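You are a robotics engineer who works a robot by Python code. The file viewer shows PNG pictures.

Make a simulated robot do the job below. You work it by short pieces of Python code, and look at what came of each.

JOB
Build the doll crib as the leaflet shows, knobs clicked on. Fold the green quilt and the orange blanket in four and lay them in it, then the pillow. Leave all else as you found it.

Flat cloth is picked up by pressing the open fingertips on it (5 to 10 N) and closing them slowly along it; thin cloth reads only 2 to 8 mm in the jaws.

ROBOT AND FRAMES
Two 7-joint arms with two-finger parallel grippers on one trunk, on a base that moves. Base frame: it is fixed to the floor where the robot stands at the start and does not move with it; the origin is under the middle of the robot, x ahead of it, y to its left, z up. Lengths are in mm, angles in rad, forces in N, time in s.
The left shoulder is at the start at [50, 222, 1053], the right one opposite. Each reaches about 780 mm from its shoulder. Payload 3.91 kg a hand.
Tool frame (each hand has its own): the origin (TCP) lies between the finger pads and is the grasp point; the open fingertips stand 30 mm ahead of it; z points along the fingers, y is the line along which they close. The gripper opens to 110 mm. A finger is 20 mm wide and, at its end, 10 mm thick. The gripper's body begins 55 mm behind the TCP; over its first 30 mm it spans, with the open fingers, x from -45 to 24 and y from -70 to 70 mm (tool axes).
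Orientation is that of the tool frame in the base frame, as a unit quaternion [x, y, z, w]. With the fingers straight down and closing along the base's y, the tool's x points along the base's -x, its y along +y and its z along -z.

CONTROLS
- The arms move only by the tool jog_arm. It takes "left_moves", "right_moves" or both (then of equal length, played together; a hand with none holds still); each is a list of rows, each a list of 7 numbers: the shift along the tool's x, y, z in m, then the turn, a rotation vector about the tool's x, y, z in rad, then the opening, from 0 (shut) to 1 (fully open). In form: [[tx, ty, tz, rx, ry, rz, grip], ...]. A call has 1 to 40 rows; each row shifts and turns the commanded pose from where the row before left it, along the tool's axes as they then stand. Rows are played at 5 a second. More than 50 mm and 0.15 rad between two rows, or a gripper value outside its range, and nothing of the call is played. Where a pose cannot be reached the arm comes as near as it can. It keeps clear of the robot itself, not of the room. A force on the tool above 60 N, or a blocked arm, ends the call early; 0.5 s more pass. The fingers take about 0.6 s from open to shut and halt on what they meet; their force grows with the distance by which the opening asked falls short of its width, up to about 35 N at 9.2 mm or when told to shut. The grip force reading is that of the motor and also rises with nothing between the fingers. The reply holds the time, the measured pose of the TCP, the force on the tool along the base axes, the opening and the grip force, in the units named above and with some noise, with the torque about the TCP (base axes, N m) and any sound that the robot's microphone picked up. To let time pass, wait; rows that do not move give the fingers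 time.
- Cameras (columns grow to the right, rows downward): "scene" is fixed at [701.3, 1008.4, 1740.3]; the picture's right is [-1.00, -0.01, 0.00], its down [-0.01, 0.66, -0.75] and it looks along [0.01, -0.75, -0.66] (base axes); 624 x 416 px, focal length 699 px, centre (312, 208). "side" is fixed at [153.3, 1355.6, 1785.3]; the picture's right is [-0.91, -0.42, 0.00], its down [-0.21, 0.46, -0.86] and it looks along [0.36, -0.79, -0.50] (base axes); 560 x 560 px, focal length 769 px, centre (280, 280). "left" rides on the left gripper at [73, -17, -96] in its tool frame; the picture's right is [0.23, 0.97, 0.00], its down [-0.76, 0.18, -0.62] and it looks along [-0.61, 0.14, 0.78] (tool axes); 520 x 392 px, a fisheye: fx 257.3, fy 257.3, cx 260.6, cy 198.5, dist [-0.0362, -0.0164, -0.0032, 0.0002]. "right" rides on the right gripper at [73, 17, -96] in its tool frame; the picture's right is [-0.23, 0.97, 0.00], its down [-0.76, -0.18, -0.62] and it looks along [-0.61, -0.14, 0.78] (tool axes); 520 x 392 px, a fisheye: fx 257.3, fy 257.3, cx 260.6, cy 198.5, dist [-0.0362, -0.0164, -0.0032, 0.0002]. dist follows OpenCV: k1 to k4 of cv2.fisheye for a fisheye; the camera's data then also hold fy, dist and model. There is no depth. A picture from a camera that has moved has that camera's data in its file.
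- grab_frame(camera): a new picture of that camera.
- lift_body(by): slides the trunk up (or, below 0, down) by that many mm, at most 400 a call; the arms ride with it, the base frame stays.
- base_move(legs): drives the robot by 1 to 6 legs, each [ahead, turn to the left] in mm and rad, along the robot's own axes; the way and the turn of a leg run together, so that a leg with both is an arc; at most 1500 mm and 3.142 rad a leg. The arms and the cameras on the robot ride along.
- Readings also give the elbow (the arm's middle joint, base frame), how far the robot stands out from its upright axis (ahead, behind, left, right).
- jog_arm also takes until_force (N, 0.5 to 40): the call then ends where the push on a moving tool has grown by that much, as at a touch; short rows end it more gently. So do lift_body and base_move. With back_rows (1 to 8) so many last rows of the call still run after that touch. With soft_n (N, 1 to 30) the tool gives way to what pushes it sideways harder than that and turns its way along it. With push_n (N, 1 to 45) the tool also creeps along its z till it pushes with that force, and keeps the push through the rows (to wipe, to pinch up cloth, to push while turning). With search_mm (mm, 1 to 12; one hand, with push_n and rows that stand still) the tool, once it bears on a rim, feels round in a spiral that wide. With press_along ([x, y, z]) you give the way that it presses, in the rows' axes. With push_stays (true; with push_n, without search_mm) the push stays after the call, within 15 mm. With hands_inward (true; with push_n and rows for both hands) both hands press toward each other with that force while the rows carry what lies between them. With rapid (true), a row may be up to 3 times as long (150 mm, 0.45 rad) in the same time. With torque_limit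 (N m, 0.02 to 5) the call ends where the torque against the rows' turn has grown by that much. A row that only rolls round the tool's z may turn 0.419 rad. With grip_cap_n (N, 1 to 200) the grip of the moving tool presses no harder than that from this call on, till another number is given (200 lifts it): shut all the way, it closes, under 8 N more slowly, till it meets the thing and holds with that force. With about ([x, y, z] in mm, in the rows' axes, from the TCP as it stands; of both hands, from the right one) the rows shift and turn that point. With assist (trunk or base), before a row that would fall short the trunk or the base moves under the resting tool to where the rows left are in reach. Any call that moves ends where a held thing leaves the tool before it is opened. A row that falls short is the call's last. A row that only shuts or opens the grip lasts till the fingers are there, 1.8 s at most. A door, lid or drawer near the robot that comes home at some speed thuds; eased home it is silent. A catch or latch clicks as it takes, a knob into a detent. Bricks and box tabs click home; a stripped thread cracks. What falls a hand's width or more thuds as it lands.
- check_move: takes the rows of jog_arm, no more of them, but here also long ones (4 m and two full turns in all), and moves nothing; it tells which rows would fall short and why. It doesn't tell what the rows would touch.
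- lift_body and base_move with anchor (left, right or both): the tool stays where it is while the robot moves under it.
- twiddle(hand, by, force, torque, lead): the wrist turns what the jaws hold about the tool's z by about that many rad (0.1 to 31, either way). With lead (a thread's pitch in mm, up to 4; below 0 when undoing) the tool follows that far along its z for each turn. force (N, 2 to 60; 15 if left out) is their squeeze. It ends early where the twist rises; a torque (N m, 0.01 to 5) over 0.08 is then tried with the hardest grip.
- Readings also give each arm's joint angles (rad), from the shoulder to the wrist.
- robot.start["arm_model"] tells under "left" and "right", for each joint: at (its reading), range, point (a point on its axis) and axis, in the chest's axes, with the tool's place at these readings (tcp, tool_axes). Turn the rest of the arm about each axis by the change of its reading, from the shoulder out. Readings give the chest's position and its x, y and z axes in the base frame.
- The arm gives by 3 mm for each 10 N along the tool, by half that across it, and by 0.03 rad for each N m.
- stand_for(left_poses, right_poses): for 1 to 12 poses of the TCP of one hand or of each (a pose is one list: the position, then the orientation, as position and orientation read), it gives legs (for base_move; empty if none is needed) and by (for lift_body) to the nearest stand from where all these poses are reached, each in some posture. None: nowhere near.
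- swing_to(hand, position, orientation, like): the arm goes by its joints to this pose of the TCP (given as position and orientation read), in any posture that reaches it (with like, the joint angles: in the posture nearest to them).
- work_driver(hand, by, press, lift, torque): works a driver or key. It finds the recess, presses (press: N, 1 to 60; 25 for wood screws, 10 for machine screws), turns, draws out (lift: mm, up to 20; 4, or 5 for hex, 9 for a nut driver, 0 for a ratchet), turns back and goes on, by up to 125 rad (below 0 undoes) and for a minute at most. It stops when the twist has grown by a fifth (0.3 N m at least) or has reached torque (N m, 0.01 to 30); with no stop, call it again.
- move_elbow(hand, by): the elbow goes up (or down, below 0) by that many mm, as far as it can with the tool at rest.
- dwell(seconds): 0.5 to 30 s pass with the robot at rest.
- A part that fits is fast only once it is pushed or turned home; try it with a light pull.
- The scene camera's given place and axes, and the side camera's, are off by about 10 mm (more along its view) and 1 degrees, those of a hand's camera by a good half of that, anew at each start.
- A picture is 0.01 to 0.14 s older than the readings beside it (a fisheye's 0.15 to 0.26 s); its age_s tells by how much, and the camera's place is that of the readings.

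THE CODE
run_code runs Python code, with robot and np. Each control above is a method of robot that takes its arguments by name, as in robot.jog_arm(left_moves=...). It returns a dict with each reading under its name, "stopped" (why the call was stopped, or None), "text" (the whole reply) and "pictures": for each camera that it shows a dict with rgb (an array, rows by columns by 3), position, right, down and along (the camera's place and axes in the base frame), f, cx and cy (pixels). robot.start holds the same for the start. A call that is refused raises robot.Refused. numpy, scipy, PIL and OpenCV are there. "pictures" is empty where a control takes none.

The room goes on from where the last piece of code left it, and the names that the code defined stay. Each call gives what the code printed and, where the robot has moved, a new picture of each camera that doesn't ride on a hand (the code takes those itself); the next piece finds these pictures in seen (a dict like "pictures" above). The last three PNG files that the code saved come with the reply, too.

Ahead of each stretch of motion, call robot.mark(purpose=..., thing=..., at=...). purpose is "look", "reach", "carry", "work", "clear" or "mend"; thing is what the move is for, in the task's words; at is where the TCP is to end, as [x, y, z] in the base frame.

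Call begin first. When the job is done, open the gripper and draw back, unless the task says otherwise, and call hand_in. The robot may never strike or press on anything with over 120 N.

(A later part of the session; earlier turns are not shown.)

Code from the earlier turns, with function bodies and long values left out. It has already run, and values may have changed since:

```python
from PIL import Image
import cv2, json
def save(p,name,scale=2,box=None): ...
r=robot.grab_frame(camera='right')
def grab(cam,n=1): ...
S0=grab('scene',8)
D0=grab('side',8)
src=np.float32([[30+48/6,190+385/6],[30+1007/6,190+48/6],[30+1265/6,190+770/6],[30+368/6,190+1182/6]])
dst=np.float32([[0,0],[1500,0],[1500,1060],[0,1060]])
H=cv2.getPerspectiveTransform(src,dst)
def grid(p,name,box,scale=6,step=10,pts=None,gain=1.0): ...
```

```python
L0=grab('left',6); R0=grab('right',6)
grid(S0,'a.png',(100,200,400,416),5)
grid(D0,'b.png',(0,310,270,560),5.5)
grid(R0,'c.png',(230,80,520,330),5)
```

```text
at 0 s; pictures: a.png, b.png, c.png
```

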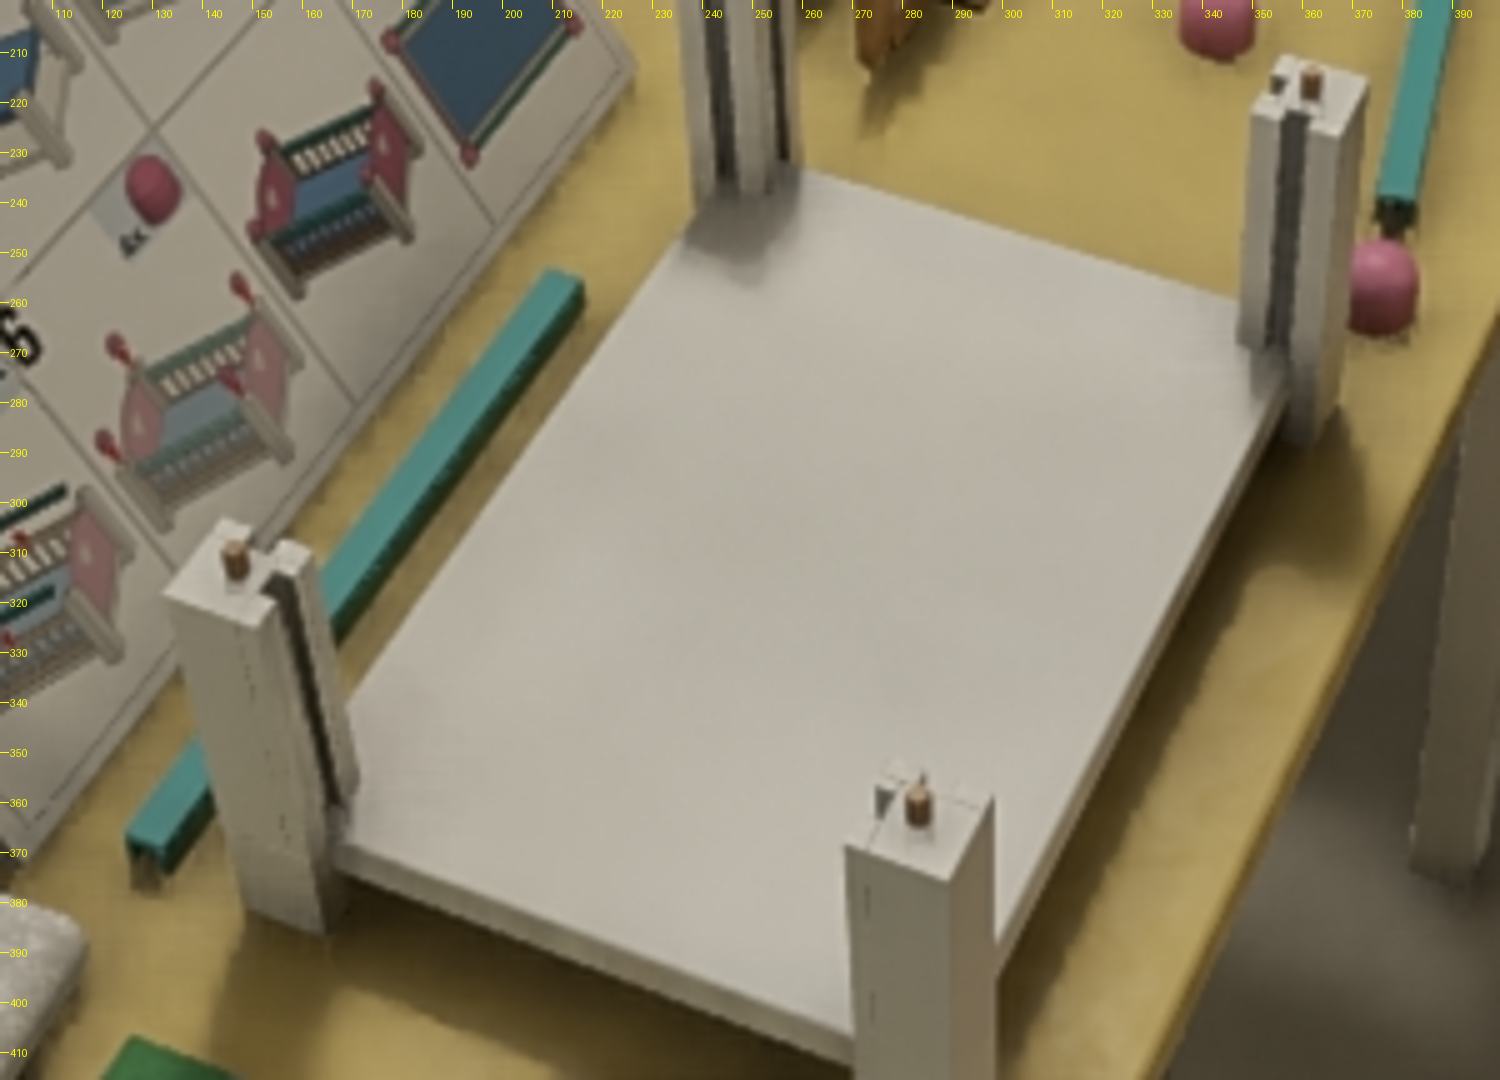

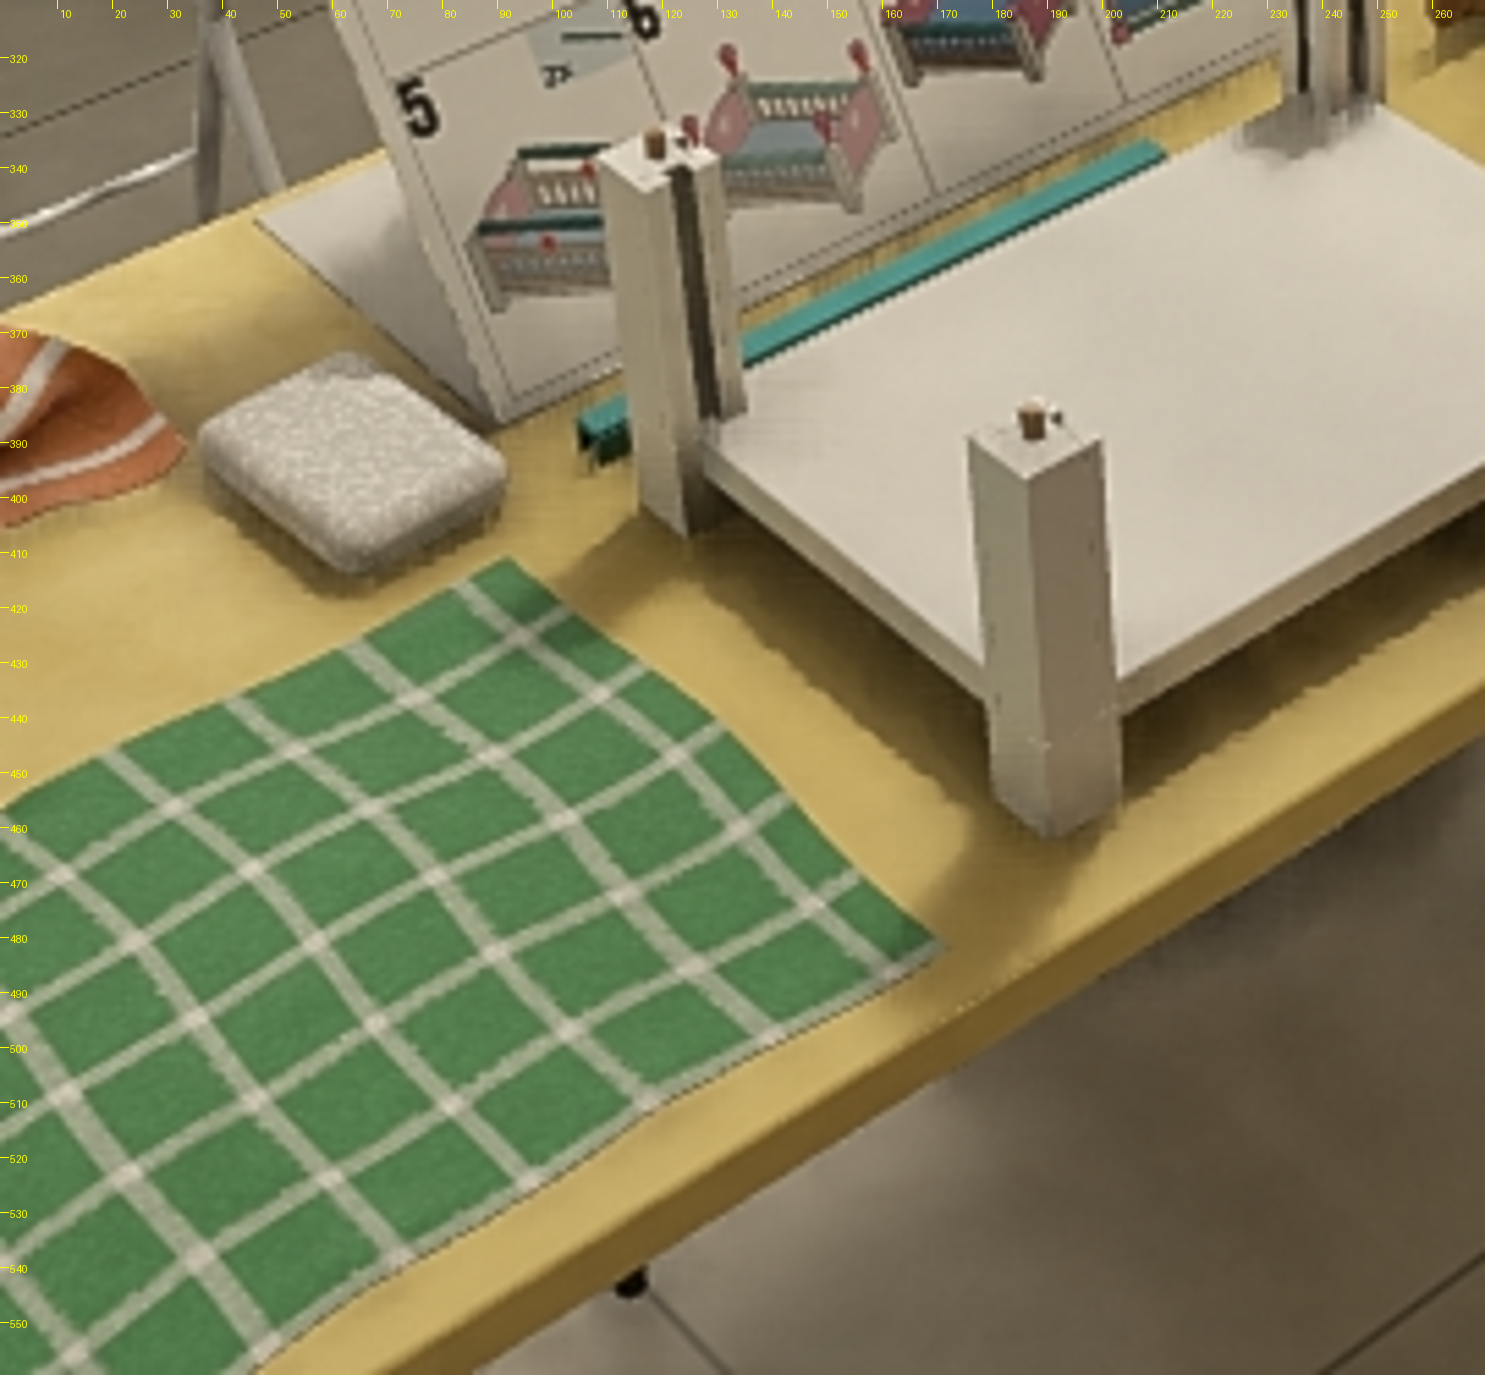

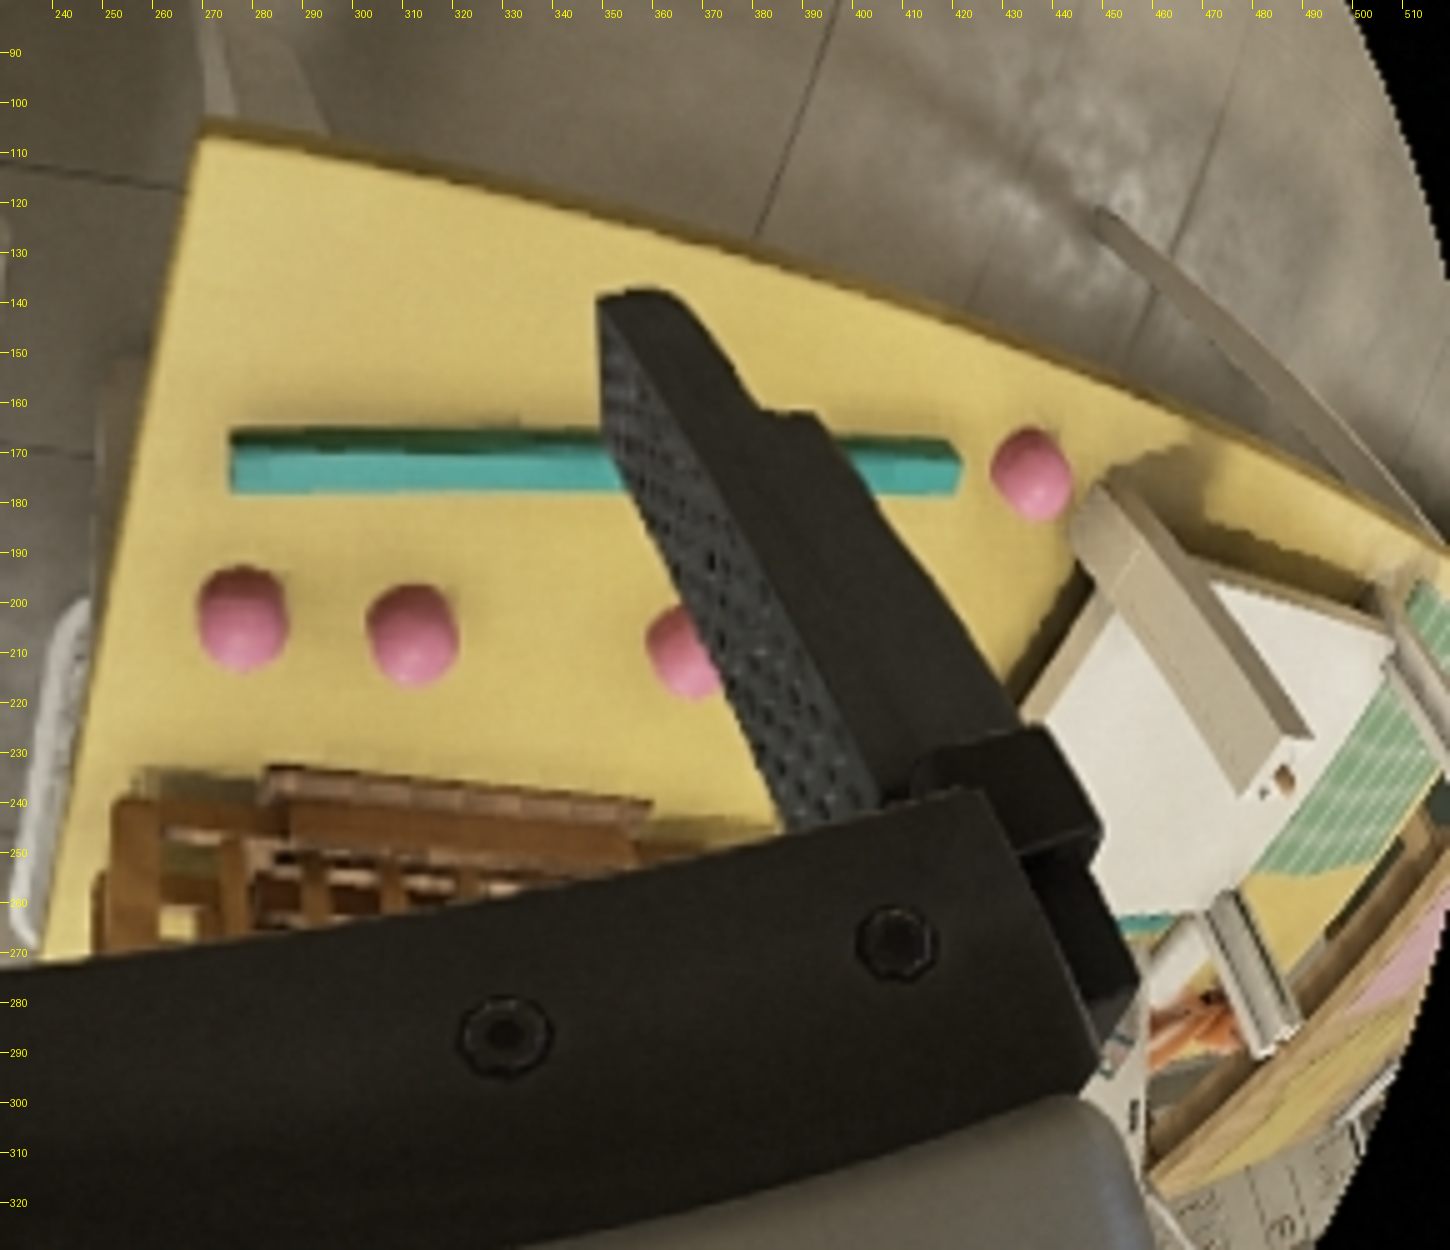

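```python
from scipy.spatial.transform import Rotation as Rot
from scipy.optimize import least_squares
np.set_printoptions(precision=2,suppress=True,linewidth=160)
def camR(p): 
    M=np.array([p['right'],p['down'],p['along']],float).T
    U,_,V=np.linalg.svd(M); return U@V
def proj(p,X):
    X=np.atleast_2d(np.array(X,float)); c=(X-np.array(p['position']))@camR(p)
    if p.get('model')=='fisheye':
        r=np.hypot(c[:,0],c[:,1])+1e-12; th=np.arctan2(r,c[:,2]); k=p['dist']
        td=th*(1+k[0]*th**2+k[1]*th**4+k[2]*th**6+k[3]*th**8)
        return np.stack([p['cx']+p['f']*td*c[:,0]/r,p['cy']+p['f']*td*c[:,1]/r],1)
    return np.stack([p['cx']+p['f']*c[:,0]/c[:,2],p['cy']+p['f']*c[:,1]/c[:,2]],1)
def ray(p,uv):
    x=(uv[0]-p['cx'])/p['f'];y=(uv[1]-p['cy'])/p['f']
    if p.get('model')=='fisheye':
        td=np.hypot(x,y)+1e-12;k=p['dist'];th=td
        for i in range(30): th=td/(1+k[0]*th**2+k[1]*th**4+k[2]*th**6+k[3]*th**8)
        c=np.array([np.sin(th)*x/td,np.sin(th)*y/td,np.cos(th)])
    else:
        c=np.array([x,y,1.]);c/=np.linalg.norm(c)
    return camR(p)@c
def onz(p,uv,z):
    d=ray(p,uv);o=np.array(p['position']);return o+d*(z-o[2])/d[2]
def tri(*obs):
    A=np.zeros((3,3));b=np.zeros(3)
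    for p,uv in obs:
        d=ray(p,uv);M=np.eye(3)-np.outer(d,d);A+=M;b+=M@np.array(p['position'])
    return np.linalg.solve(A,b)
def adj(p,x):
    q=dict(p);R=camR(p);q['position']=np.array(p['position'])+R@x[:3]
    R=R@Rot.from_rotvec(x[3:6]).as_matrix();q['right'],q['down'],q['along']=R.T;return q
OBS={
'pA':{'S':(245.5,180.9),'D':(241.0,278.3)},
'pB':{'S':(361.7,213.5),'D':(312.0,317.7),'R':(486.8,236.3)},
'pC':{'S':(146.5,308.7),'D':(118.6,333.5)},
'pD':{'S':(283.1,357.5),'D':(187.1,383.3)},
'K1':{'S':(366.5,151.9),'D':(380,299),'R':(278.1,203.3),'L':(57,165)},
'K2':{'S':(357.7,168.7),'D':(364,308.7),'R':(312.1,206.5),'L':(78,177.5)},
'K3':{'S':(343.1,202.1),'D':(335.3,328)},
'K4':{'S':(375.3,256.9),'D':(334.5,370),'R':(435.7,174.1),'L':(198,191.5)},
'tc':{'S':(443.9,164.1),'D':(445.2,323.7),'R':(269.3,107.1),'L':(58.5,87.5)},
'm1':{'S':(174,116),'D':(217.5,227.5)},
'm2':{'S':(243,49.5),'D':(301,195.3)},
'h1a':{'S':(239.3,149.8),'D':(261.7,265.5)},
'h1b':{'S':(281,101),'D':(319.3,240.5)},
'h2a':{'S':(217.5,143.8),'D':(248.7,258.2)},
'h2b':{'S':(260.7,95.6),'D':(304.7,233.6)},
'r1a':{'S':(271.8,180.6),'D':(274.1,291.2)},
'r1b':{'S':(329.2,103),'D':(359,251.2)},
'r2a':{'S':(248.4,174),'D':(259.6,283.3)},
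'r2b':{'S':(308.5,97.8),'D':(344.4,244.9)},
's1a':{'S':(378.7,239),'D':(345.2,359.6)},
's1b':{'S':(396,153),'D':(404.5,305.2),'R':(275.6,173.5)},
's2a':{'S':(128.5,367.5),'D':(106.3,387.6)},
's2b':{'S':(212.6,254.3),'D':(210,335.8)},
'lf1':{'S':(145.3,86.5),'D':(197.3,197.6)},
'lf2':{'S':(105,372),'D':(90.9,386.6)},
'q1':{'S':(126.5,406.5),'D':(91.6,410.8)},
'heart':{'S':(263,138.5),'D':(292.3,265.7)},
}
C0={'S':S0,'D':D0,'L':L0,'R':R0}
names=list(OBS);cn=list(C0)
X0=np.array([tri(*[(C0[c],uv) for c,uv in OBS[n].items()]) for n in names])
def res(x):
    cs={c:adj(C0[c],x[6*i:6*i+6]) for i,c in enumerate(cn)};X=x[24:].reshape(-1,3);r=[]
    for i,c in enumerate(cn):
        k=1 if c in 'SD' else .55
        r+=list(x[6*i:6*i+3]/(np.array([6,6,12])*k))+list(x[6*i+3:6*i+6]/(.012*k))
    for j,n in enumerate(names):
        for c,uv in OBS[n].items(): r+=list((proj(cs[c],X[j])[0]-uv)/.5)
    P=dict(zip(names,X))
    for grp in (['pA','pB','pC','pD'],['K1','K2','K3','K4'],['s1a','s1b','s2a','s2b'],['r1a','r1b','r2a','r2b'],['tc','q1']):
        z=np.array([P[g][2] for g in grp]); r+=list((z-z.mean())/.5)
    return np.array(r)
sol=least_squares(res,np.r_[np.zeros(24),X0.ravel()],x_scale='jac')
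print(sol.cost,sol.x[:24].reshape(4,6)*[1,1,1,57,57,57])
P=dict(zip(names,sol.x[24:].reshape(-1,3)))
for n in names: print(n,P[n])
CS={c:adj(C0[c],sol.x[6*i:6*i+6]) for i,c in enumerate(cn)}
for a,b in [('pA','pB'),('pC','pD'),('pA','pC'),('pB','pD'),('m2','m1'),('h1b','h1a'),('h2b','h2a'),('r1b','r1a'),('r2b','r2a'),('s1b','s1a'),('s2b','s2a')]:
    d=P[b]-P[a];print(a,b,np.linalg.norm(d).round(1),np.degrees(np.arctan2(d[1],d[0])).round(1),(P[a]+P[b])/2)
```

```text
14.501630479125668 [[-7.28  4.16 12.35 -0.53  0.14 -0.29]
 [ 3.26  1.79 -6.28  0.06  0.49 -0.09]
 [-1.37 -0.1  -3.37 -0.24 -0.2   0.06]
 [ 0.91 -0.02 -6.16  0.04  0.34 -0.27]]
pA [835.71  39.19 928.68]
pB [631.02 121.83 928.64]
pC [956.83 336.55 928.66]
pD [751.85 419.74 928.75]
K1 [ 596.2  -259.67  769.59]
K2 [ 618.19 -199.11  769.49]
K3 [652.66 -88.   769.53]
K4 [594.9   69.16 769.56]
tc [ 423.16 -238.95  755.51]
m1 [ 990.68 -139.41  943.39]
m2 [ 876.91 -399.23  946.7 ]
h1a [ 866.06 -130.9   868.86]
h1b [ 789.82 -319.2   865.09]
h2a [ 912.82 -152.71  867.4 ]
h2b [ 835.73 -330.14  871.11]
r1a [796.28 -52.23 854.64]
r1b [ 682.07 -327.96  854.6 ]
r2a [843.57 -71.6  854.62]
r2b [ 729.02 -347.13  854.58]
s1a [585.83  24.51 772.76]
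s1b [ 530.72 -251.86  772.88]
s2a [1010.84  330.86  772.69]
s2b [904.69  70.71 772.78]
lf1 [1029.69 -114.78 1026.08]
lf2 [1051.48  331.55  761.09]
q1 [1004.94  391.84  755.71]
heart [ 825.61 -226.37  828.68]
pA pB 220.7 158.0 [733.36  80.51 928.66]
pC pD 221.2 157.9 [854.34 378.14 928.71]
pA pC 321.1 67.8 [896.27 187.87 928.67]
pB pD 321.5 67.9 [691.43 270.79 928.7 ]
m2 m1 283.7 66.4 [ 933.8  -269.32  945.04]
h1b h1a 203.2 68.0 [ 827.94 -225.05  866.97]
h2b h2a 193.5 66.5 [ 874.28 -241.43  869.25]
r1b r1a 298.5 67.5 [ 739.18 -190.1   854.62]
r2b r2a 298.4 67.4 [ 786.3  -209.37  854.6 ]
s1b s1a 281.8 78.7 [ 558.28 -113.67  772.82]
s2b s2a 281.0 67.8 [957.77 200.78 772.74]
at 0 s; pictures: none, as the robot has not moved
```

```python
import time
TH=np.radians(-22.15)
RT=Rot.from_euler('z',TH).as_matrix()   # table axes (u deep, v left) in base frame
def toT(X): return np.array(X,float)@RT
def toB(X): return np.array(X,float)@RT.T
for n in names: print(n,toT(P[n]))
Sc,Dc=CS['S'],CS['D']
def t2(s,d): 
    X=tri((Sc,s),(Dc,d)); return toT(X), np.abs(proj(Sc,X)[0]-s).max().round(1)
print('postC top',[t2(a,b) for a,b in [((132,318),(108,338)),((150.5,324.5),(116.5,344.3)),((162,309),(130,337.5))]])
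print('postD top',[t2(a,b) for a,b in [((268.5,368.3),(175.3,388.5)),((289,375.5),(187,395.8)),((298.2,359),(199.6,389))]])
print('knee',tri((Sc,(546,319)),(Dc,(523,496))),tri((Sc,(566,402)),(Dc,(523,558))))
for nm,uv in [('quilt fr',(171,481)),('quilt br',(91.6,410.8)),('qfront',(46,558)),('qback',(0,456)),('orange',(33,390)),('orange2',(2,405)),('backedge',(0,366)),('backedge',(70,337)),('frontedge',(265,436)),('lfbase',(46,349.5))]:
    print(nm,toT(onz(Dc,uv,755.5)))
for uv in [(35.5,388),(63,373),(91,394),(62,406)]: print('pillow',toT(onz(Dc,uv,778)))
print('board',[toT(onz(Sc,uv,800)) for uv in [(260,232.5),(347,259),(168,367.5),(270,405.5)]],t2((167.5,367.5),(128,391.5)))
grid(S0,'a.png',(440,0,624,416),3.5,20)
grid(D0,'b.png',(380,100,560,560),3,20)
```

```text
pA [759.26 351.39 928.68]
pB [538.51 350.75 928.64]
pC [759.33 672.47 928.66]
pD [538.1  672.23 928.75]
K1 [650.11 -15.72 769.59]
K2 [647.64  48.66 769.49]
K3 [637.68 164.57 769.53]
K4 [524.93 288.35 769.56]
tc [482.02 -61.77 755.51]
m1 [970.13 244.4  943.39]
m2 [962.72 -39.15 946.7 ]
h1a [851.5  205.3  868.86]
h1b [851.87   2.15 865.09]
h2a [903.03 202.72 867.4 ]
h2b [898.53   9.32 871.11]
r1a [757.21 251.85 854.64]
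r1b [755.39 -46.6  854.6 ]
r2a [808.31 251.74 854.62]
r2b [806.1  -46.65 854.58]
s1a [533.35 243.58 772.76]
s1b [586.52 -33.17 772.88]
s2a [811.5  687.56 772.69]
s2b [811.26 406.59 772.78]
lf1 [ 996.98  281.92 1026.08]
lf2 [848.87 703.52 761.09]
q1 [783.04 741.82 755.71]
heart [850.03 101.62 828.68]
postC top [(array([777.48, 687.07, 915.17]), np.float64(0.0)), (array([744.28, 688.39, 917.59]), np.float64(0.1)), (array([743.49, 657.5 , 919.43]), np.float64(0.1))]
postD top [(array([552.39, 689.23, 918.14]), np.float64(0.4)), (array([521.74, 687.21, 917.36]), np.float64(1.0)), (array([520.79, 658.72, 918.46]), np.float64(0.6))]
knee [163.12 -58.25 446.96] [144.64 122.01 416.11]
quilt fr [511.93 741.41 755.5 ]
quilt br [784.8  741.56 755.5 ]
qfront [511.59 995.17 755.5 ]
qback [788.33 940.16 755.5 ]
orange [929.83 796.24 755.5 ]
orange2 [928.11 867.48 755.5 ]
backedge [1058.38  808.27  755.5 ]
backedge [1053.45  635.24  755.5 ]
frontedge [483.83 532.49 755.5 ]
lfbase [1045.97  701.87  755.5 ]
pillow [903.91 800.48 778.  ]
pillow [910.9  731.93 778.  ]
pillow [807.13 726.27 778.  ]
pillow [813.6 789.9 778. ]
board [array([740.98, 342.61, 800.  ]), array([562.95, 342.79, 800.  ]), array([739.29, 677.34, 800.  ]), array([561.21, 675.99, 800.  ])] (array([742.16, 676.  , 795.56]), np.float64(0.4))
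at 0 s; pictures: a.png, b.png
```

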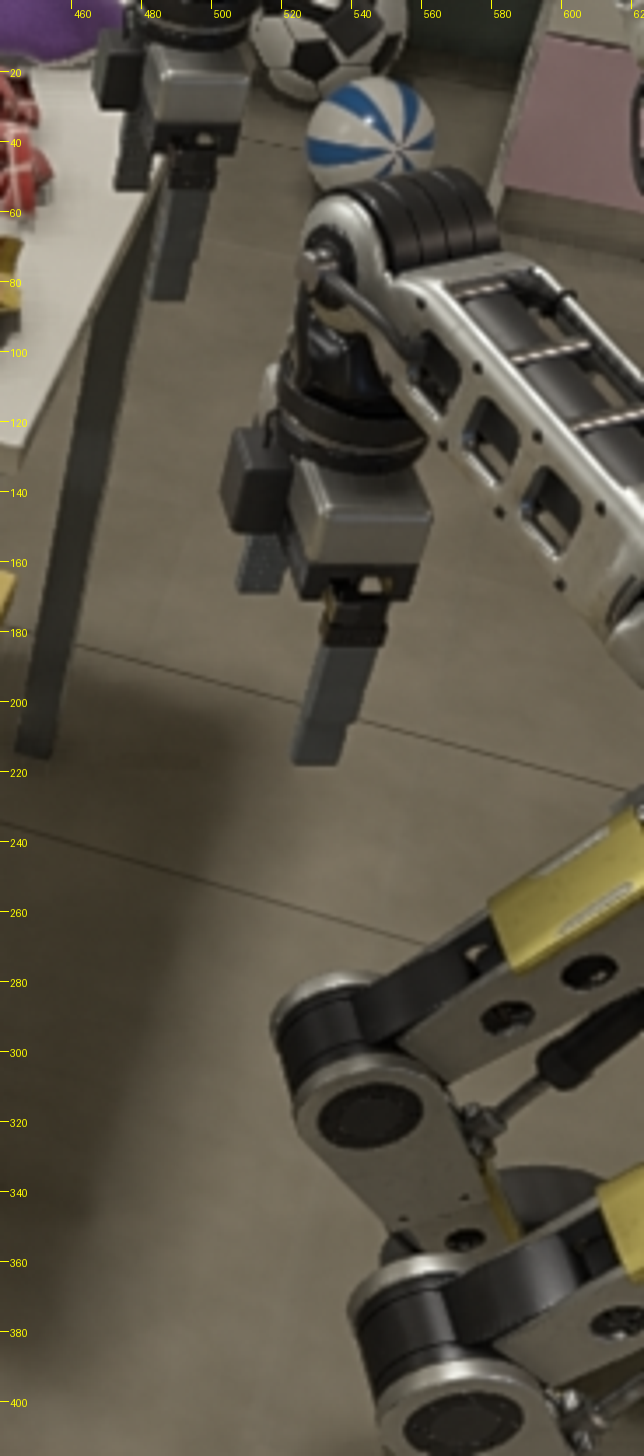

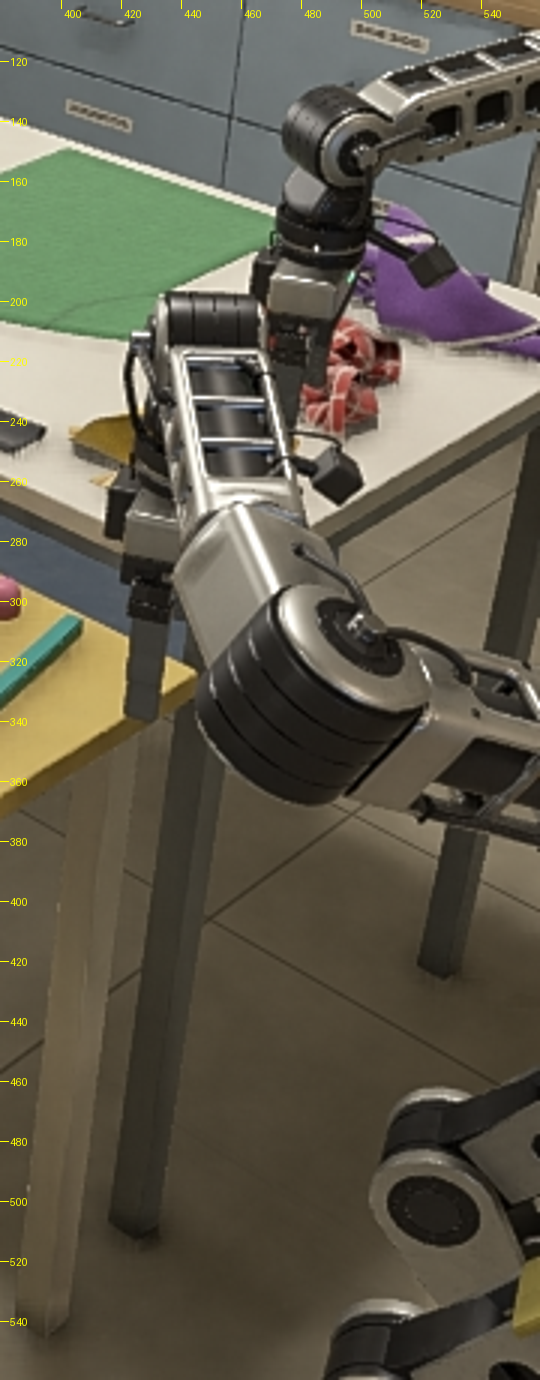

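```python
AM=robot.start['arm_model']
def fk(hand,q):
    m=AM[hand];T=np.eye(4);pts=[]
    for i in range(7):
        a=np.array(m['axis'][i]);a/=np.linalg.norm(a);p=np.array(m['point'][i])
        pts.append(T[:3,:3]@p+T[:3,3])
        R=Rot.from_rotvec(a*(q[i]-m['at'][i])).as_matrix();A=np.eye(4);A[:3,:3]=R;A[:3,3]=p-R@p;T=T@A
    return T[:3,:3]@np.array(m['tcp'])+T[:3,3],T[:3,:3]@np.array(m['tool_axes']).T,np.array(pts)
for h in AM:
    p=np.array(AM[h]['point']);print(h,np.linalg.norm(p[3]-p[1]),np.linalg.norm(p[5]-p[3]),np.linalg.norm(np.array(AM[h]['tcp'])-p[5]))
def ori(z,x):
    "tool axes given in table axes -> rotation matrix in table axes"
    z=np.array(z,float);z/=np.linalg.norm(z);x=np.array(x,float);x-=z*(x@z);x/=np.linalg.norm(x)
    return np.array([x,np.cross(z,x),z]).T
def pose7(p,R): return list(toB(p))+list(Rot.from_matrix(RT@R).as_quat())
DN=[0,0,-1]
def sf(l=None,r=None):
    kw={}
    if l: kw['left_poses']=[pose7(*a) for a in l]
    if r: kw['right_poses']=[pose7(*a) for a in r]
    o=robot.stand_for(**kw);print({k:v for k,v in o.items() if k not in('pictures',)});return o
Rv=ori(DN,[0,1,0]);Ru=ori(DN,[-1,0,0])
sf(r=[((966,102,925),Rv)])
sf(r=[((966,102,925),Rv),((966,102,990),Rv),((570,511,830),ori([1,0,-.3],[0,1,0]))])
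sf(r=[((900,102,880),Rv),((650,672,880),Ru),((650,351,880),Ru),((760,511,880),Rv),((539,511,880),Rv)])
```

```text
left 298.2719061527585 288.6651000727314 190.00034210495517
right 298.2476320107169 288.59857934508267 190.00002631578766
{'stopped': None, 'text': 'legs: [[0.0, 0.244], [309.2, 0.0], [0.0, 0.279]]\nby: 0.0', 'legs': [[0.0, 0.244], [309.2, 0.0], [0.0, 0.279]], 'by': 0.0}
{'stopped': None, 'text': 'legs: [[0.0, 0.244], [309.2, 0.0], [0.0, 0.803]]\nby: 100.0', 'legs': [[0.0, 0.244], [309.2, 0.0], [0.0, 0.803]], 'by': 100.0}
{'stopped': None, 'text': 'legs: [[0.0, 0.541], [437.3, 0.0], [0.0, -0.017]]\nby: -100.0', 'legs': [[0.0, 0.541], [437.3, 0.0], [0.0, -0.017]], 'by': -100.0}
at 0 s; pictures: scene, side
```

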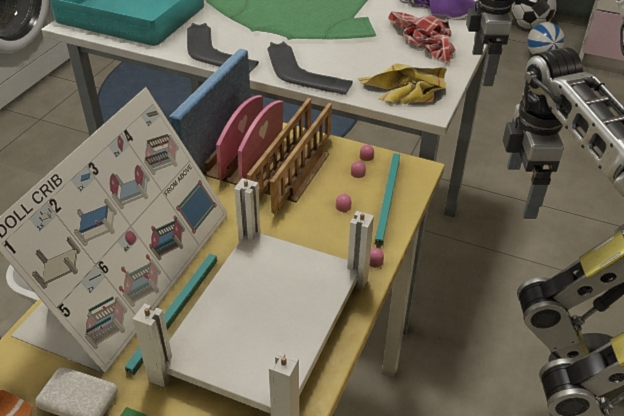

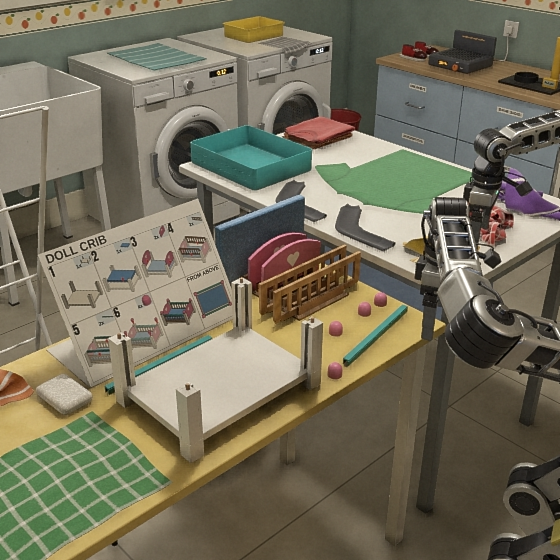

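```python
from scipy.spatial.transform import Slerp
from scipy.interpolate import PchipInterpolator
ST=dict(robot.start)
def upd(r):
    for k,v in r.items():
        if k not in('pictures',): ST[k]=v
    return r
def cur(hand):
    "measured TCP pose in table axes"
    return toT(ST[hand+'_position']), RT.T@Rot.from_quat(ST[hand+'_orientation']).as_matrix()
def rotT(axis,deg): return Rot.from_rotvec(np.radians(deg)*np.array(axis,float)/np.linalg.norm(axis)).as_matrix()
def dense(wps,rad=40):
    "wps: list of (p,R,g). Polyline with rounded corners, densely sampled"
    out=[]
    for (p0,R0,g0),(p1,R1,g1) in zip(wps[:-1],wps[1:]):
        p0=np.array(p0,float);p1=np.array(p1,float);rv=Rot.from_matrix(R0.T@R1).as_rotvec()
        L=max(np.linalg.norm(p1-p0),np.linalg.norm(rv)*333,abs(g1-g0)*20,1e-3);n=int(np.ceil(L/1.))
        t=np.arange(n)/n;Rs=(Rot.from_matrix(R0)*Rot.from_rotvec(t[:,None]*rv)).as_quat()
        out+= [np.r_[p0+(p1-p0)*s,q,g0+(g1-g0)*s] for s,q in zip(t,Rs)]
    p,R,g=wps[-1];out.append(np.r_[p,Rot.from_matrix(R).as_quat(),g]);A=np.array(out)
    for i in range(1,len(A)):
        if A[i,3:7]@A[i-1,3:7]<0:A[i,3:7]*=-1
    B=A.copy()
    for i in range(len(A)):
        w=int(min(rad,i,len(A)-1-i)); B[i]=A[i-w:i+w+1].mean(0)
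    return B
def plan(wps,step=42,rad=40,n=None,ease=True,end=None):
    B=dense(wps,rad);N=len(B)-1
    if n is None: n=max(1,int(np.ceil(N/step+(1.1 if ease and N>step*.6 else 0))))
    w=np.ones(n)
    if ease and n>=3: w[0]=.55;w[-1]=.4
    s=np.r_[0,np.cumsum(w)]/w.sum()*N
    S=np.array([np.interp(s,np.arange(N+1),B[:,k]) for k in range(8)]).T
    return [(x[:3],Rot.from_quat(x[3:7]).as_matrix(),float(np.clip(x[7],0,1))) for x in S]
def torows(ps):
    rows=[]
    for (p0,R0,_),(p1,R1,g) in zip(ps[:-1],ps[1:]):
        rows.append([float(x) for x in np.r_[R0.T@(p1-p0)/1000,Rot.from_matrix(R0.T@R1).as_rotvec(),g]])
    return rows
def chestT(stand):
    "stand=(u,v,heading deg rel. table,z) -> origin, rotation in table axes"
    return np.array([stand[0],stand[1],stand[3]],float),rotT([0,0,1],stand[2])
def stand_now():
    c=toT(ST['chest position']);a=toT(ST['chest axes'][0]);return (c[0],c[1],np.degrees(np.arctan2(a[1],a[0])),c[2])
def emu(p,R,stand):
    "the pose that, from the present stand, is what (p,R) is from 'stand'"
    o,Q=chestT(stand);o0,Q0=chestT(stand_now());return o0+Q0@Q.T@(np.array(p,float)-o),Q0@Q.T@R
def chk(hand,wps,stand=None):
    p,R=cur(hand);ps=[(p,R,1)]
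    for w in wps:
        a,b=(np.array(w[0],float),w[1]) if stand is None else emu(w[0],w[1],stand);ps.append((a,b,1))
    o=robot.check_move(**{hand+'_moves':torows(ps)});return o['text']
def ik(hand,p,R,stand,q0):
    o,Q=chestT(stand);pc=Q.T@(np.array(p,float)-o);Rc=Q.T@R;rg=np.array(AM[hand]['range']);q0=np.clip(q0,rg[:,0]+1e-3,rg[:,1]-1e-3)
    def f(q):
        a,b,_=fk(hand,q);return np.r_[a-pc,200*Rot.from_matrix(b.T@Rc).as_rotvec(),1.0*(q-q0)]
    s=least_squares(f,q0,bounds=(rg[:,0],rg[:,1]));pts=fk(hand,s.x)[2]
    return s.x,np.linalg.norm(s.fun[:6]),pts@Q.T+o
print(stand_now())
def Rm(a): return rotT([0,1,0],-(90-a))@Rv   # hand a degrees below level, pointing +u
for st in [(250,200,55,1053),(260,230,60,1100),(250,180,70,1100)]:
    print(st,chk('right',[((800,102,1050),Rv),((966,102,1000),Rv),((966,102,930),Rv),((966,102,975),Rv),((880,102,1030),Rm(40)),((640,150,1030),Rm(25)),((560,511,1020),Rm(25)),((560,511,880),Rm(25)),((560,511,835),Rm(8))],st))
```

```text
(np.float64(0.0), np.float64(0.0), np.float64(22.15), np.float64(1052.5999999999997))
(250, 200, 55, 1053) right hand would fall short: row 6, 7, 8, 9 (row 6: joint 4 at its end (1 is at the shoulder); short by 179.0 mm and 0.192 rad; the last pose is in reach with the trunk moved by -50.0 mm; with assist the robot looks for a place from which the rows are in reach)
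(260, 230, 60, 1100) right hand would fall short: row 6, 7, 8, 9 (row 6: joint 2, 4 at its end (1 is at the shoulder); short by 202.0 mm and 0.209 rad; the last pose is in reach with the trunk moved by -100.0 mm; with assist the robot looks for a place from which the rows are in reach)
(250, 180, 70, 1100) right hand would fall short: row 6, 7, 8, 9 (row 6: joint 2, 4 at its end (1 is at the shoulder); short by 203.0 mm and 0.209 rad; another posture of the arm reaches the last pose; with assist the robot looks for a place from which the rows are in reach)
at 0 s; pictures: scene, side
```

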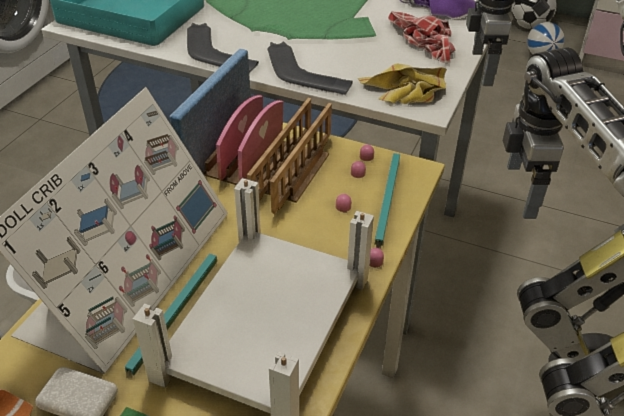

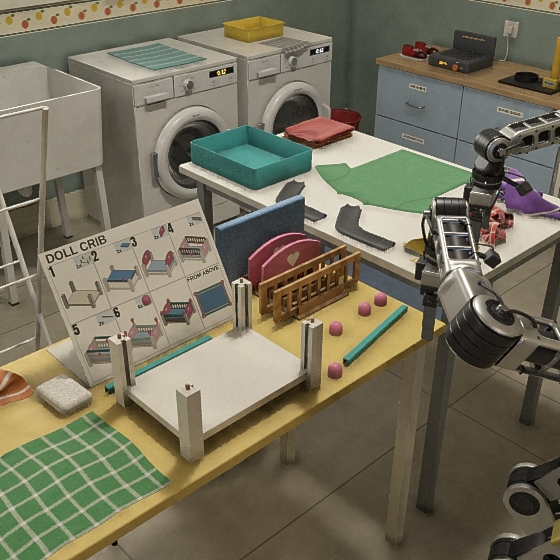

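```python
def Rmy(a,yaw): return rotT([0,0,1],yaw)@Rm(a)
W=[((800,102,1050),Rv),((966,102,1000),Rv),((966,102,930),Rv),((966,102,975),Rv),((900,150,1060),Rmy(55,5)),((760,330,1080),Rmy(35,15)),((600,480,1050),Rmy(28,10)),((570,511,1020),Rm(25)),((560,511,880),Rm(25)),((560,511,835),Rm(8)),((510,511,840),Rm(8))]
for st in [(250,200,55,1053),(250,200,55,1000),(230,160,55,1053),(230,160,65,1020),(250,150,45,1053),(240,120,50,1020)]:
    print(st,chk('right',W,st))
    q=np.array(ST['right_joint angles'])
    for w in W:
        q,e,pts=ik('right',w[0],w[1],st,q)
        if st[3]==1053 and st[0]==230: print('  ',q,round(e,1),pts[3].round(0))
```

```text
(250, 200, 55, 1053) right hand would fall short: row 7, 8, 9, 10, 11 (row 7: joint 2, 6 at its end (1 is at the shoulder); short by 76.0 mm and 0.052 rad; no clear posture reaches the last pose from here; it does with the base -100.0 mm ahead and 0.0 to the left; it does with the tool turned by [0.209, 0.157, 0.0] rad about the base axes; with assist the robot looks for a place from which the rows are in reach)
(250, 200, 55, 1000) right hand would fall short: row 7, 8, 9, 10, 11 (row 7: joint 2, 6 at its end (1 is at the shoulder); short by 76.0 mm and 0.052 rad; no clear posture reaches the last pose from here; it does with the tool turned by [0.209, 0.157, 0.0] rad about the base axes; with assist the robot looks for a place from which the rows are in reach)
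(230, 160, 55, 1053) right hand would fall short: row 7, 8, 9, 10, 11 (row 7: joint 2, 6 at its end (1 is at the shoulder); short by 83.0 mm and 0.07 rad; no clear posture reaches the last pose from here; it does with the tool turned by [0.209, 0.157, 0.0] rad about the base axes; with assist the robot looks for a place from which the rows are in reach)
   [ 0.2   2.57 -0.54  1.75 -0.62  1.32 -0.96] 0.0 [ 562.  -51. 1295.]
   [-0.48  2.29 -0.29  0.91 -0.54  1.43 -1.28] 0.0 [ 688.   29. 1214.]
   [-0.54  2.23 -0.29  1.02 -0.56  1.25 -1.25] 0.0 [ 698.   24. 1195.]
   [-0.49  2.27 -0.3   0.96 -0.55  1.36 -1.26] 0.0 [ 691.   26. 1208.]
   [ 0.11  2.57 -0.46  1.81 -1.1   0.77 -0.67] 0.0 [ 575.  -31. 1298.]
   [-0.12  2.57  0.3   2.18 -1.74  1.11  0.26] 0.0 [ 598.   24. 1302.]
   [-1.15  2.57  1.48  2.09 -2.15  1.94  0.42] 63.9 [ 697.  186. 1157.]
   [-1.15  2.57  1.42  2.1  -2.13  1.87  0.56] 118.9 [ 697.  186. 1156.]
   [-1.15  2.57  1.1   2.17 -2.16  1.57  0.81] 146.8 [ 699.  186. 1150.]
   [-1.15  2.57  0.94  2.24 -2.41  1.59  0.84] 189.4 [ 701.  186. 1147.]
   [-1.15  2.57  1.    2.31 -2.37  1.59  0.84] 212.6 [ 700.  186. 1148.]
(230, 160, 65, 1020) right hand would fall short: row 7, 8, 9, 10, 11 (row 7: joint 2, 6 at its end (1 is at the shoulder); short by 38.0 mm and 0.035 rad; another posture of the arm reaches the last pose; with assist the robot looks for a place from which the rows are in reach)
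(250, 150, 45, 1053) right hand would fall short: row 7, 8, 9, 10, 11 (row 7: joint 1, 2 at its end (1 is at the shoulder); short by 158.0 mm and 0.105 rad; no clear posture reaches the last pose from here; it does with the tool turned by [0.017, -0.017, 0.262] rad about the base axes; with assist the robot looks for a place from which the rows are in reach)
(240, 120, 50, 1020) right hand would fall short: row 7, 8, 9, 10, 11 (row 7: joint 2 at its end (1 is at the shoulder); short by 150.0 mm and 0.105 rad; no clear posture reaches the last pose from here; it does with the tool turned by [0.157, 0.105, 0.175] rad about the base axes; with assist the robot looks for a place from which the rows are in reach)
at 0 s; pictures: scene, side
```

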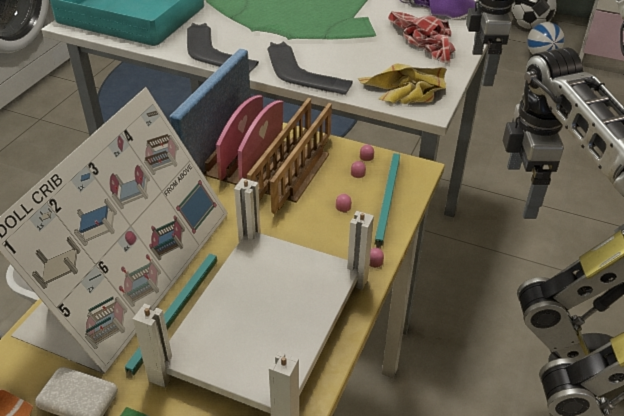

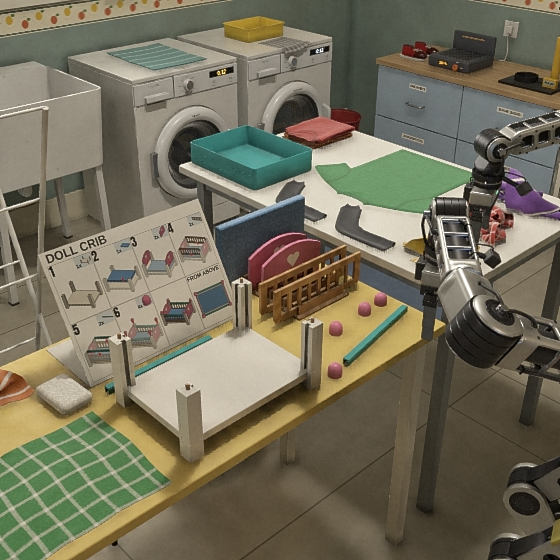

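```python
def chk2(hand,seq):
    p,R=cur(hand);ps=[(p,R,1)]
    for a,b,st in seq:
        a,b=emu(a,b,st);ps.append((a,b,1))
    return robot.check_move(**{hand+'_moves':torows(ps)})['text']
def sim(hand,seq,q=None,show=True):
    q=np.array(ST[hand+'_joint angles']) if q is None else q
    for a,b,st in seq:
        q,e,pts=ik(hand,a,b,st,q)
        if show: print('  ',np.array(a).round(0),q,round(e,1),pts[3].round(0))
    return q
A=(295,400,22,1053)
for d in (200,280,350):
    B=(A[0]-d*.927,A[1]-d*.375,22,1053)
    seq=[((800,102,1050),Rv,A),((966,102,1000),Rv,A),((966,102,930),Rv,A),((966,102,975),Rv,A),((900,102,1040),Rm(45),A),((860,102,1050),Rm(25),A),((570,300,1030),Rm(25),B),((570,511,1020),Rm(25),B),((560,511,880),Rm(25),B),((560,511,835),Rm(8),B),((510,511,840),Rm(8),B),((510,400,1000),Rv,B)]
    print(d,chk2('right',seq)); sim('right',seq)
```

```text
200 right hand would fall short: row 7, 8, 9, 10, 11, 12 (row 7: joint 4 at its end (1 is at the shoulder); short by 122.0 mm and 0.0 rad; another posture of the arm reaches the last pose; with assist the robot looks for a place from which the rows are in reach)
   [ 800  102 1050] [-0.04  2.49 -0.24  1.62 -0.63  1.35 -1.36] 0.0 [ 519.   53. 1286.]
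   [ 966  102 1000] [-0.91  2.53  0.05  0.63 -0.4   1.52 -1.65] 0.0 [ 679.  132. 1186.]
   [966 102 930] [-0.96  2.49  0.05  0.78 -0.41  1.33 -1.62] 0.0 [ 683.  123. 1172.]
   [966 102 975] [-0.92  2.51  0.04  0.7  -0.41  1.44 -1.63] 0.0 [ 679.  128. 1183.]
   [ 900  102 1040] [-0.01  2.57 -0.43  1.88 -1.02  0.32 -1.02] 0.0 [ 508.   64. 1298.]
   [ 860  102 1050] [ 0.63  2.14 -0.64  2.22 -2.29  0.65 -0.23] 0.0 [ 451.  -55. 1183.]
   [ 570  300 1030] [-0.59  2.57  0.86  2.46 -2.11  1.51  0.62] 0.0 [ 437.   57. 1261.]
   [ 570  511 1020] [-1.15  2.57  1.39  2.16 -2.34  1.44  0.28] 108.9 [ 516.   92. 1156.]
   [560 511 880] [-1.15  2.57  1.05  2.23 -2.5   1.22  0.54] 139.1 [ 518.   91. 1149.]
   [560 511 835] [-1.15  2.57  0.87  2.27 -2.83  1.24  0.64] 176.1 [ 518.   90. 1146.]
   [510 511 840] [-1.15  2.57  0.91  2.38 -2.81  1.3   0.65] 185.6 [ 518.   90. 1147.]
   [ 510  400 1000] [-1.15  2.57  1.52  1.84 -1.19  1.6   0.08] 15.1 [ 515.   92. 1158.]
280 right hand would fall short: row 8, 9, 10, 11, 12 (row 8: the arm would meet the other arm; short by 37.0 mm and 0.0 rad; another posture of the arm reaches the last pose; with assist the robot looks for a place from which the rows are in reach)
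   [ 800  102 1050] [-0.04  2.49 -0.24  1.62 -0.63  1.35 -1.36] 0.0 [ 519.   53. 1286.]
   [ 966  102 1000] [-0.91  2.53  0.05  0.63 -0.4   1.52 -1.65] 0.0 [ 679.  132. 1186.]
   [966 102 930] [-0.96  2.49  0.05  0.78 -0.41  1.33 -1.62] 0.0 [ 683.  123. 1172.]
   [966 102 975] [-0.92  2.51  0.04  0.7  -0.41  1.44 -1.63] 0.0 [ 679.  128. 1183.]
   [ 900  102 1040] [-0.01  2.57 -0.43  1.88 -1.02  0.32 -1.02] 0.0 [ 508.   64. 1298.]
   [ 860  102 1050] [ 0.63  2.14 -0.64  2.22 -2.29  0.65 -0.23] 0.0 [ 451.  -55. 1183.]
   [ 570  300 1030] [-0.75  2.57  0.88  2.18 -2.22  1.42  0.45] 0.0 [ 393.   39. 1233.]
   [ 570  511 1020] [-1.15  2.57  1.31  1.97 -2.39  1.23  0.2 ] 121.3 [ 442.   62. 1154.]
   [560 511 880] [-1.15  2.57  1.01  2.04 -2.52  1.04  0.46] 151.4 [ 444.   61. 1149.]
   [560 511 835] [-1.15  2.57  0.86  2.09 -2.85  1.06  0.6 ] 185.6 [ 444.   59. 1146.]
   [510 511 840] [-1.15  2.57  0.89  2.2  -2.83  1.14  0.6 ] 188.7 [ 444.   60. 1146.]
   [ 510  400 1000] [-1.15  2.57  1.44  1.64 -1.22  1.5  -0.14] 41.8 [ 441.   62. 1156.]
350 every row is in reach
   [ 800  102 1050] [-0.04  2.49 -0.24  1.62 -0.63  1.35 -1.36] 0.0 [ 519.   53. 1286.]
   [ 966  102 1000] [-0.91  2.53  0.05  0.63 -0.4   1.52 -1.65] 0.0 [ 679.  132. 1186.]
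   [966 102 930] [-0.96  2.49  0.05  0.78 -0.41  1.33 -1.62] 0.0 [ 683.  123. 1172.]
   [966 102 975] [-0.92  2.51  0.04  0.7  -0.41  1.44 -1.63] 0.0 [ 679.  128. 1183.]
   [ 900  102 1040] [-0.01  2.57 -0.43  1.88 -1.02  0.32 -1.02] 0.0 [ 508.   64. 1298.]
   [ 860  102 1050] [ 0.63  2.14 -0.64  2.22 -2.29  0.65 -0.23] 0.0 [ 451.  -55. 1183.]
   [ 570  300 1030] [-0.96  2.57  1.01  1.9  -2.31  1.37  0.26] 0.0 [ 358.   26. 1192.]
   [ 570  511 1020] [-1.15  2.57  1.25  1.81 -2.42  1.03  0.14] 142.1 [ 377.   36. 1153.]
   [560 511 880] [-1.15  2.57  0.98  1.89 -2.53  0.88  0.39] 171.8 [ 379.   34. 1148.]
   [560 511 835] [-1.15  2.57  0.85  1.94 -2.85  0.91  0.56] 203.2 [ 379.   33. 1146.]
   [510 511 840] [-1.15  2.57  0.88  2.05 -2.84  0.99  0.56] 200.5 [ 379.   33. 1146.]
   [ 510  400 1000] [-1.15  2.57  1.37  1.5  -1.24  1.38 -0.28] 73.0 [ 377.   36. 1155.]
at 0 s; pictures: scene, side
```

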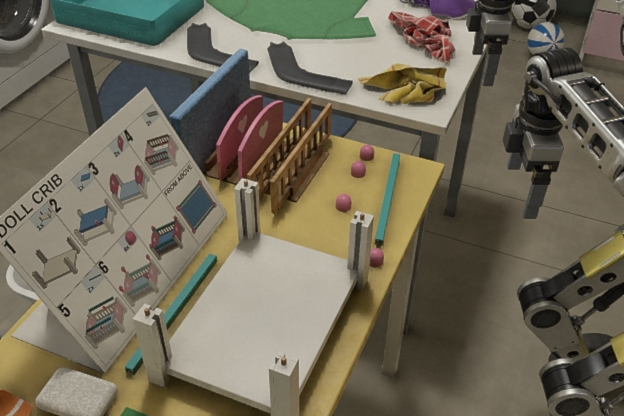

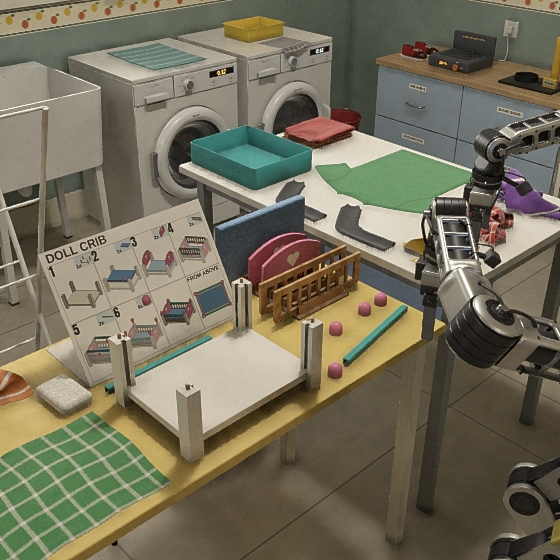

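```python
def land(legs,s=None):
    u,v,h,z=stand_now() if s is None else s;h=np.radians(h)
    for d,t in legs:
        c=d*np.sinc(t/2/np.pi);u+=c*np.cos(h+t/2);v+=c*np.sin(h+t/2);h+=t
    return np.array([u,v,np.degrees(h)])
for uu in (850,900,950,1000,1050):
    o=robot.stand_for(left_poses=[pose7((uu,750,930),Ru)],right_poses=[pose7((uu,300,930),Ru)])
    print(uu,o['text'].replace('\n',' '), land(o['legs']) if o.get('legs') else None)
```

```text
850 legs: [[0.0, 0.62], [645.2, 0.0], [0.0, -0.881]] by: 0.0 [345.02 545.2    7.2 ]
900 legs: [[0.0, 0.62], [645.2, 0.0], [0.0, -0.881]] by: 0.0 [345.02 545.2    7.2 ]
950 legs: None by: None None
1000 legs: None by: None None
1050 legs: None by: None None
at 0 s; pictures: scene, side
```

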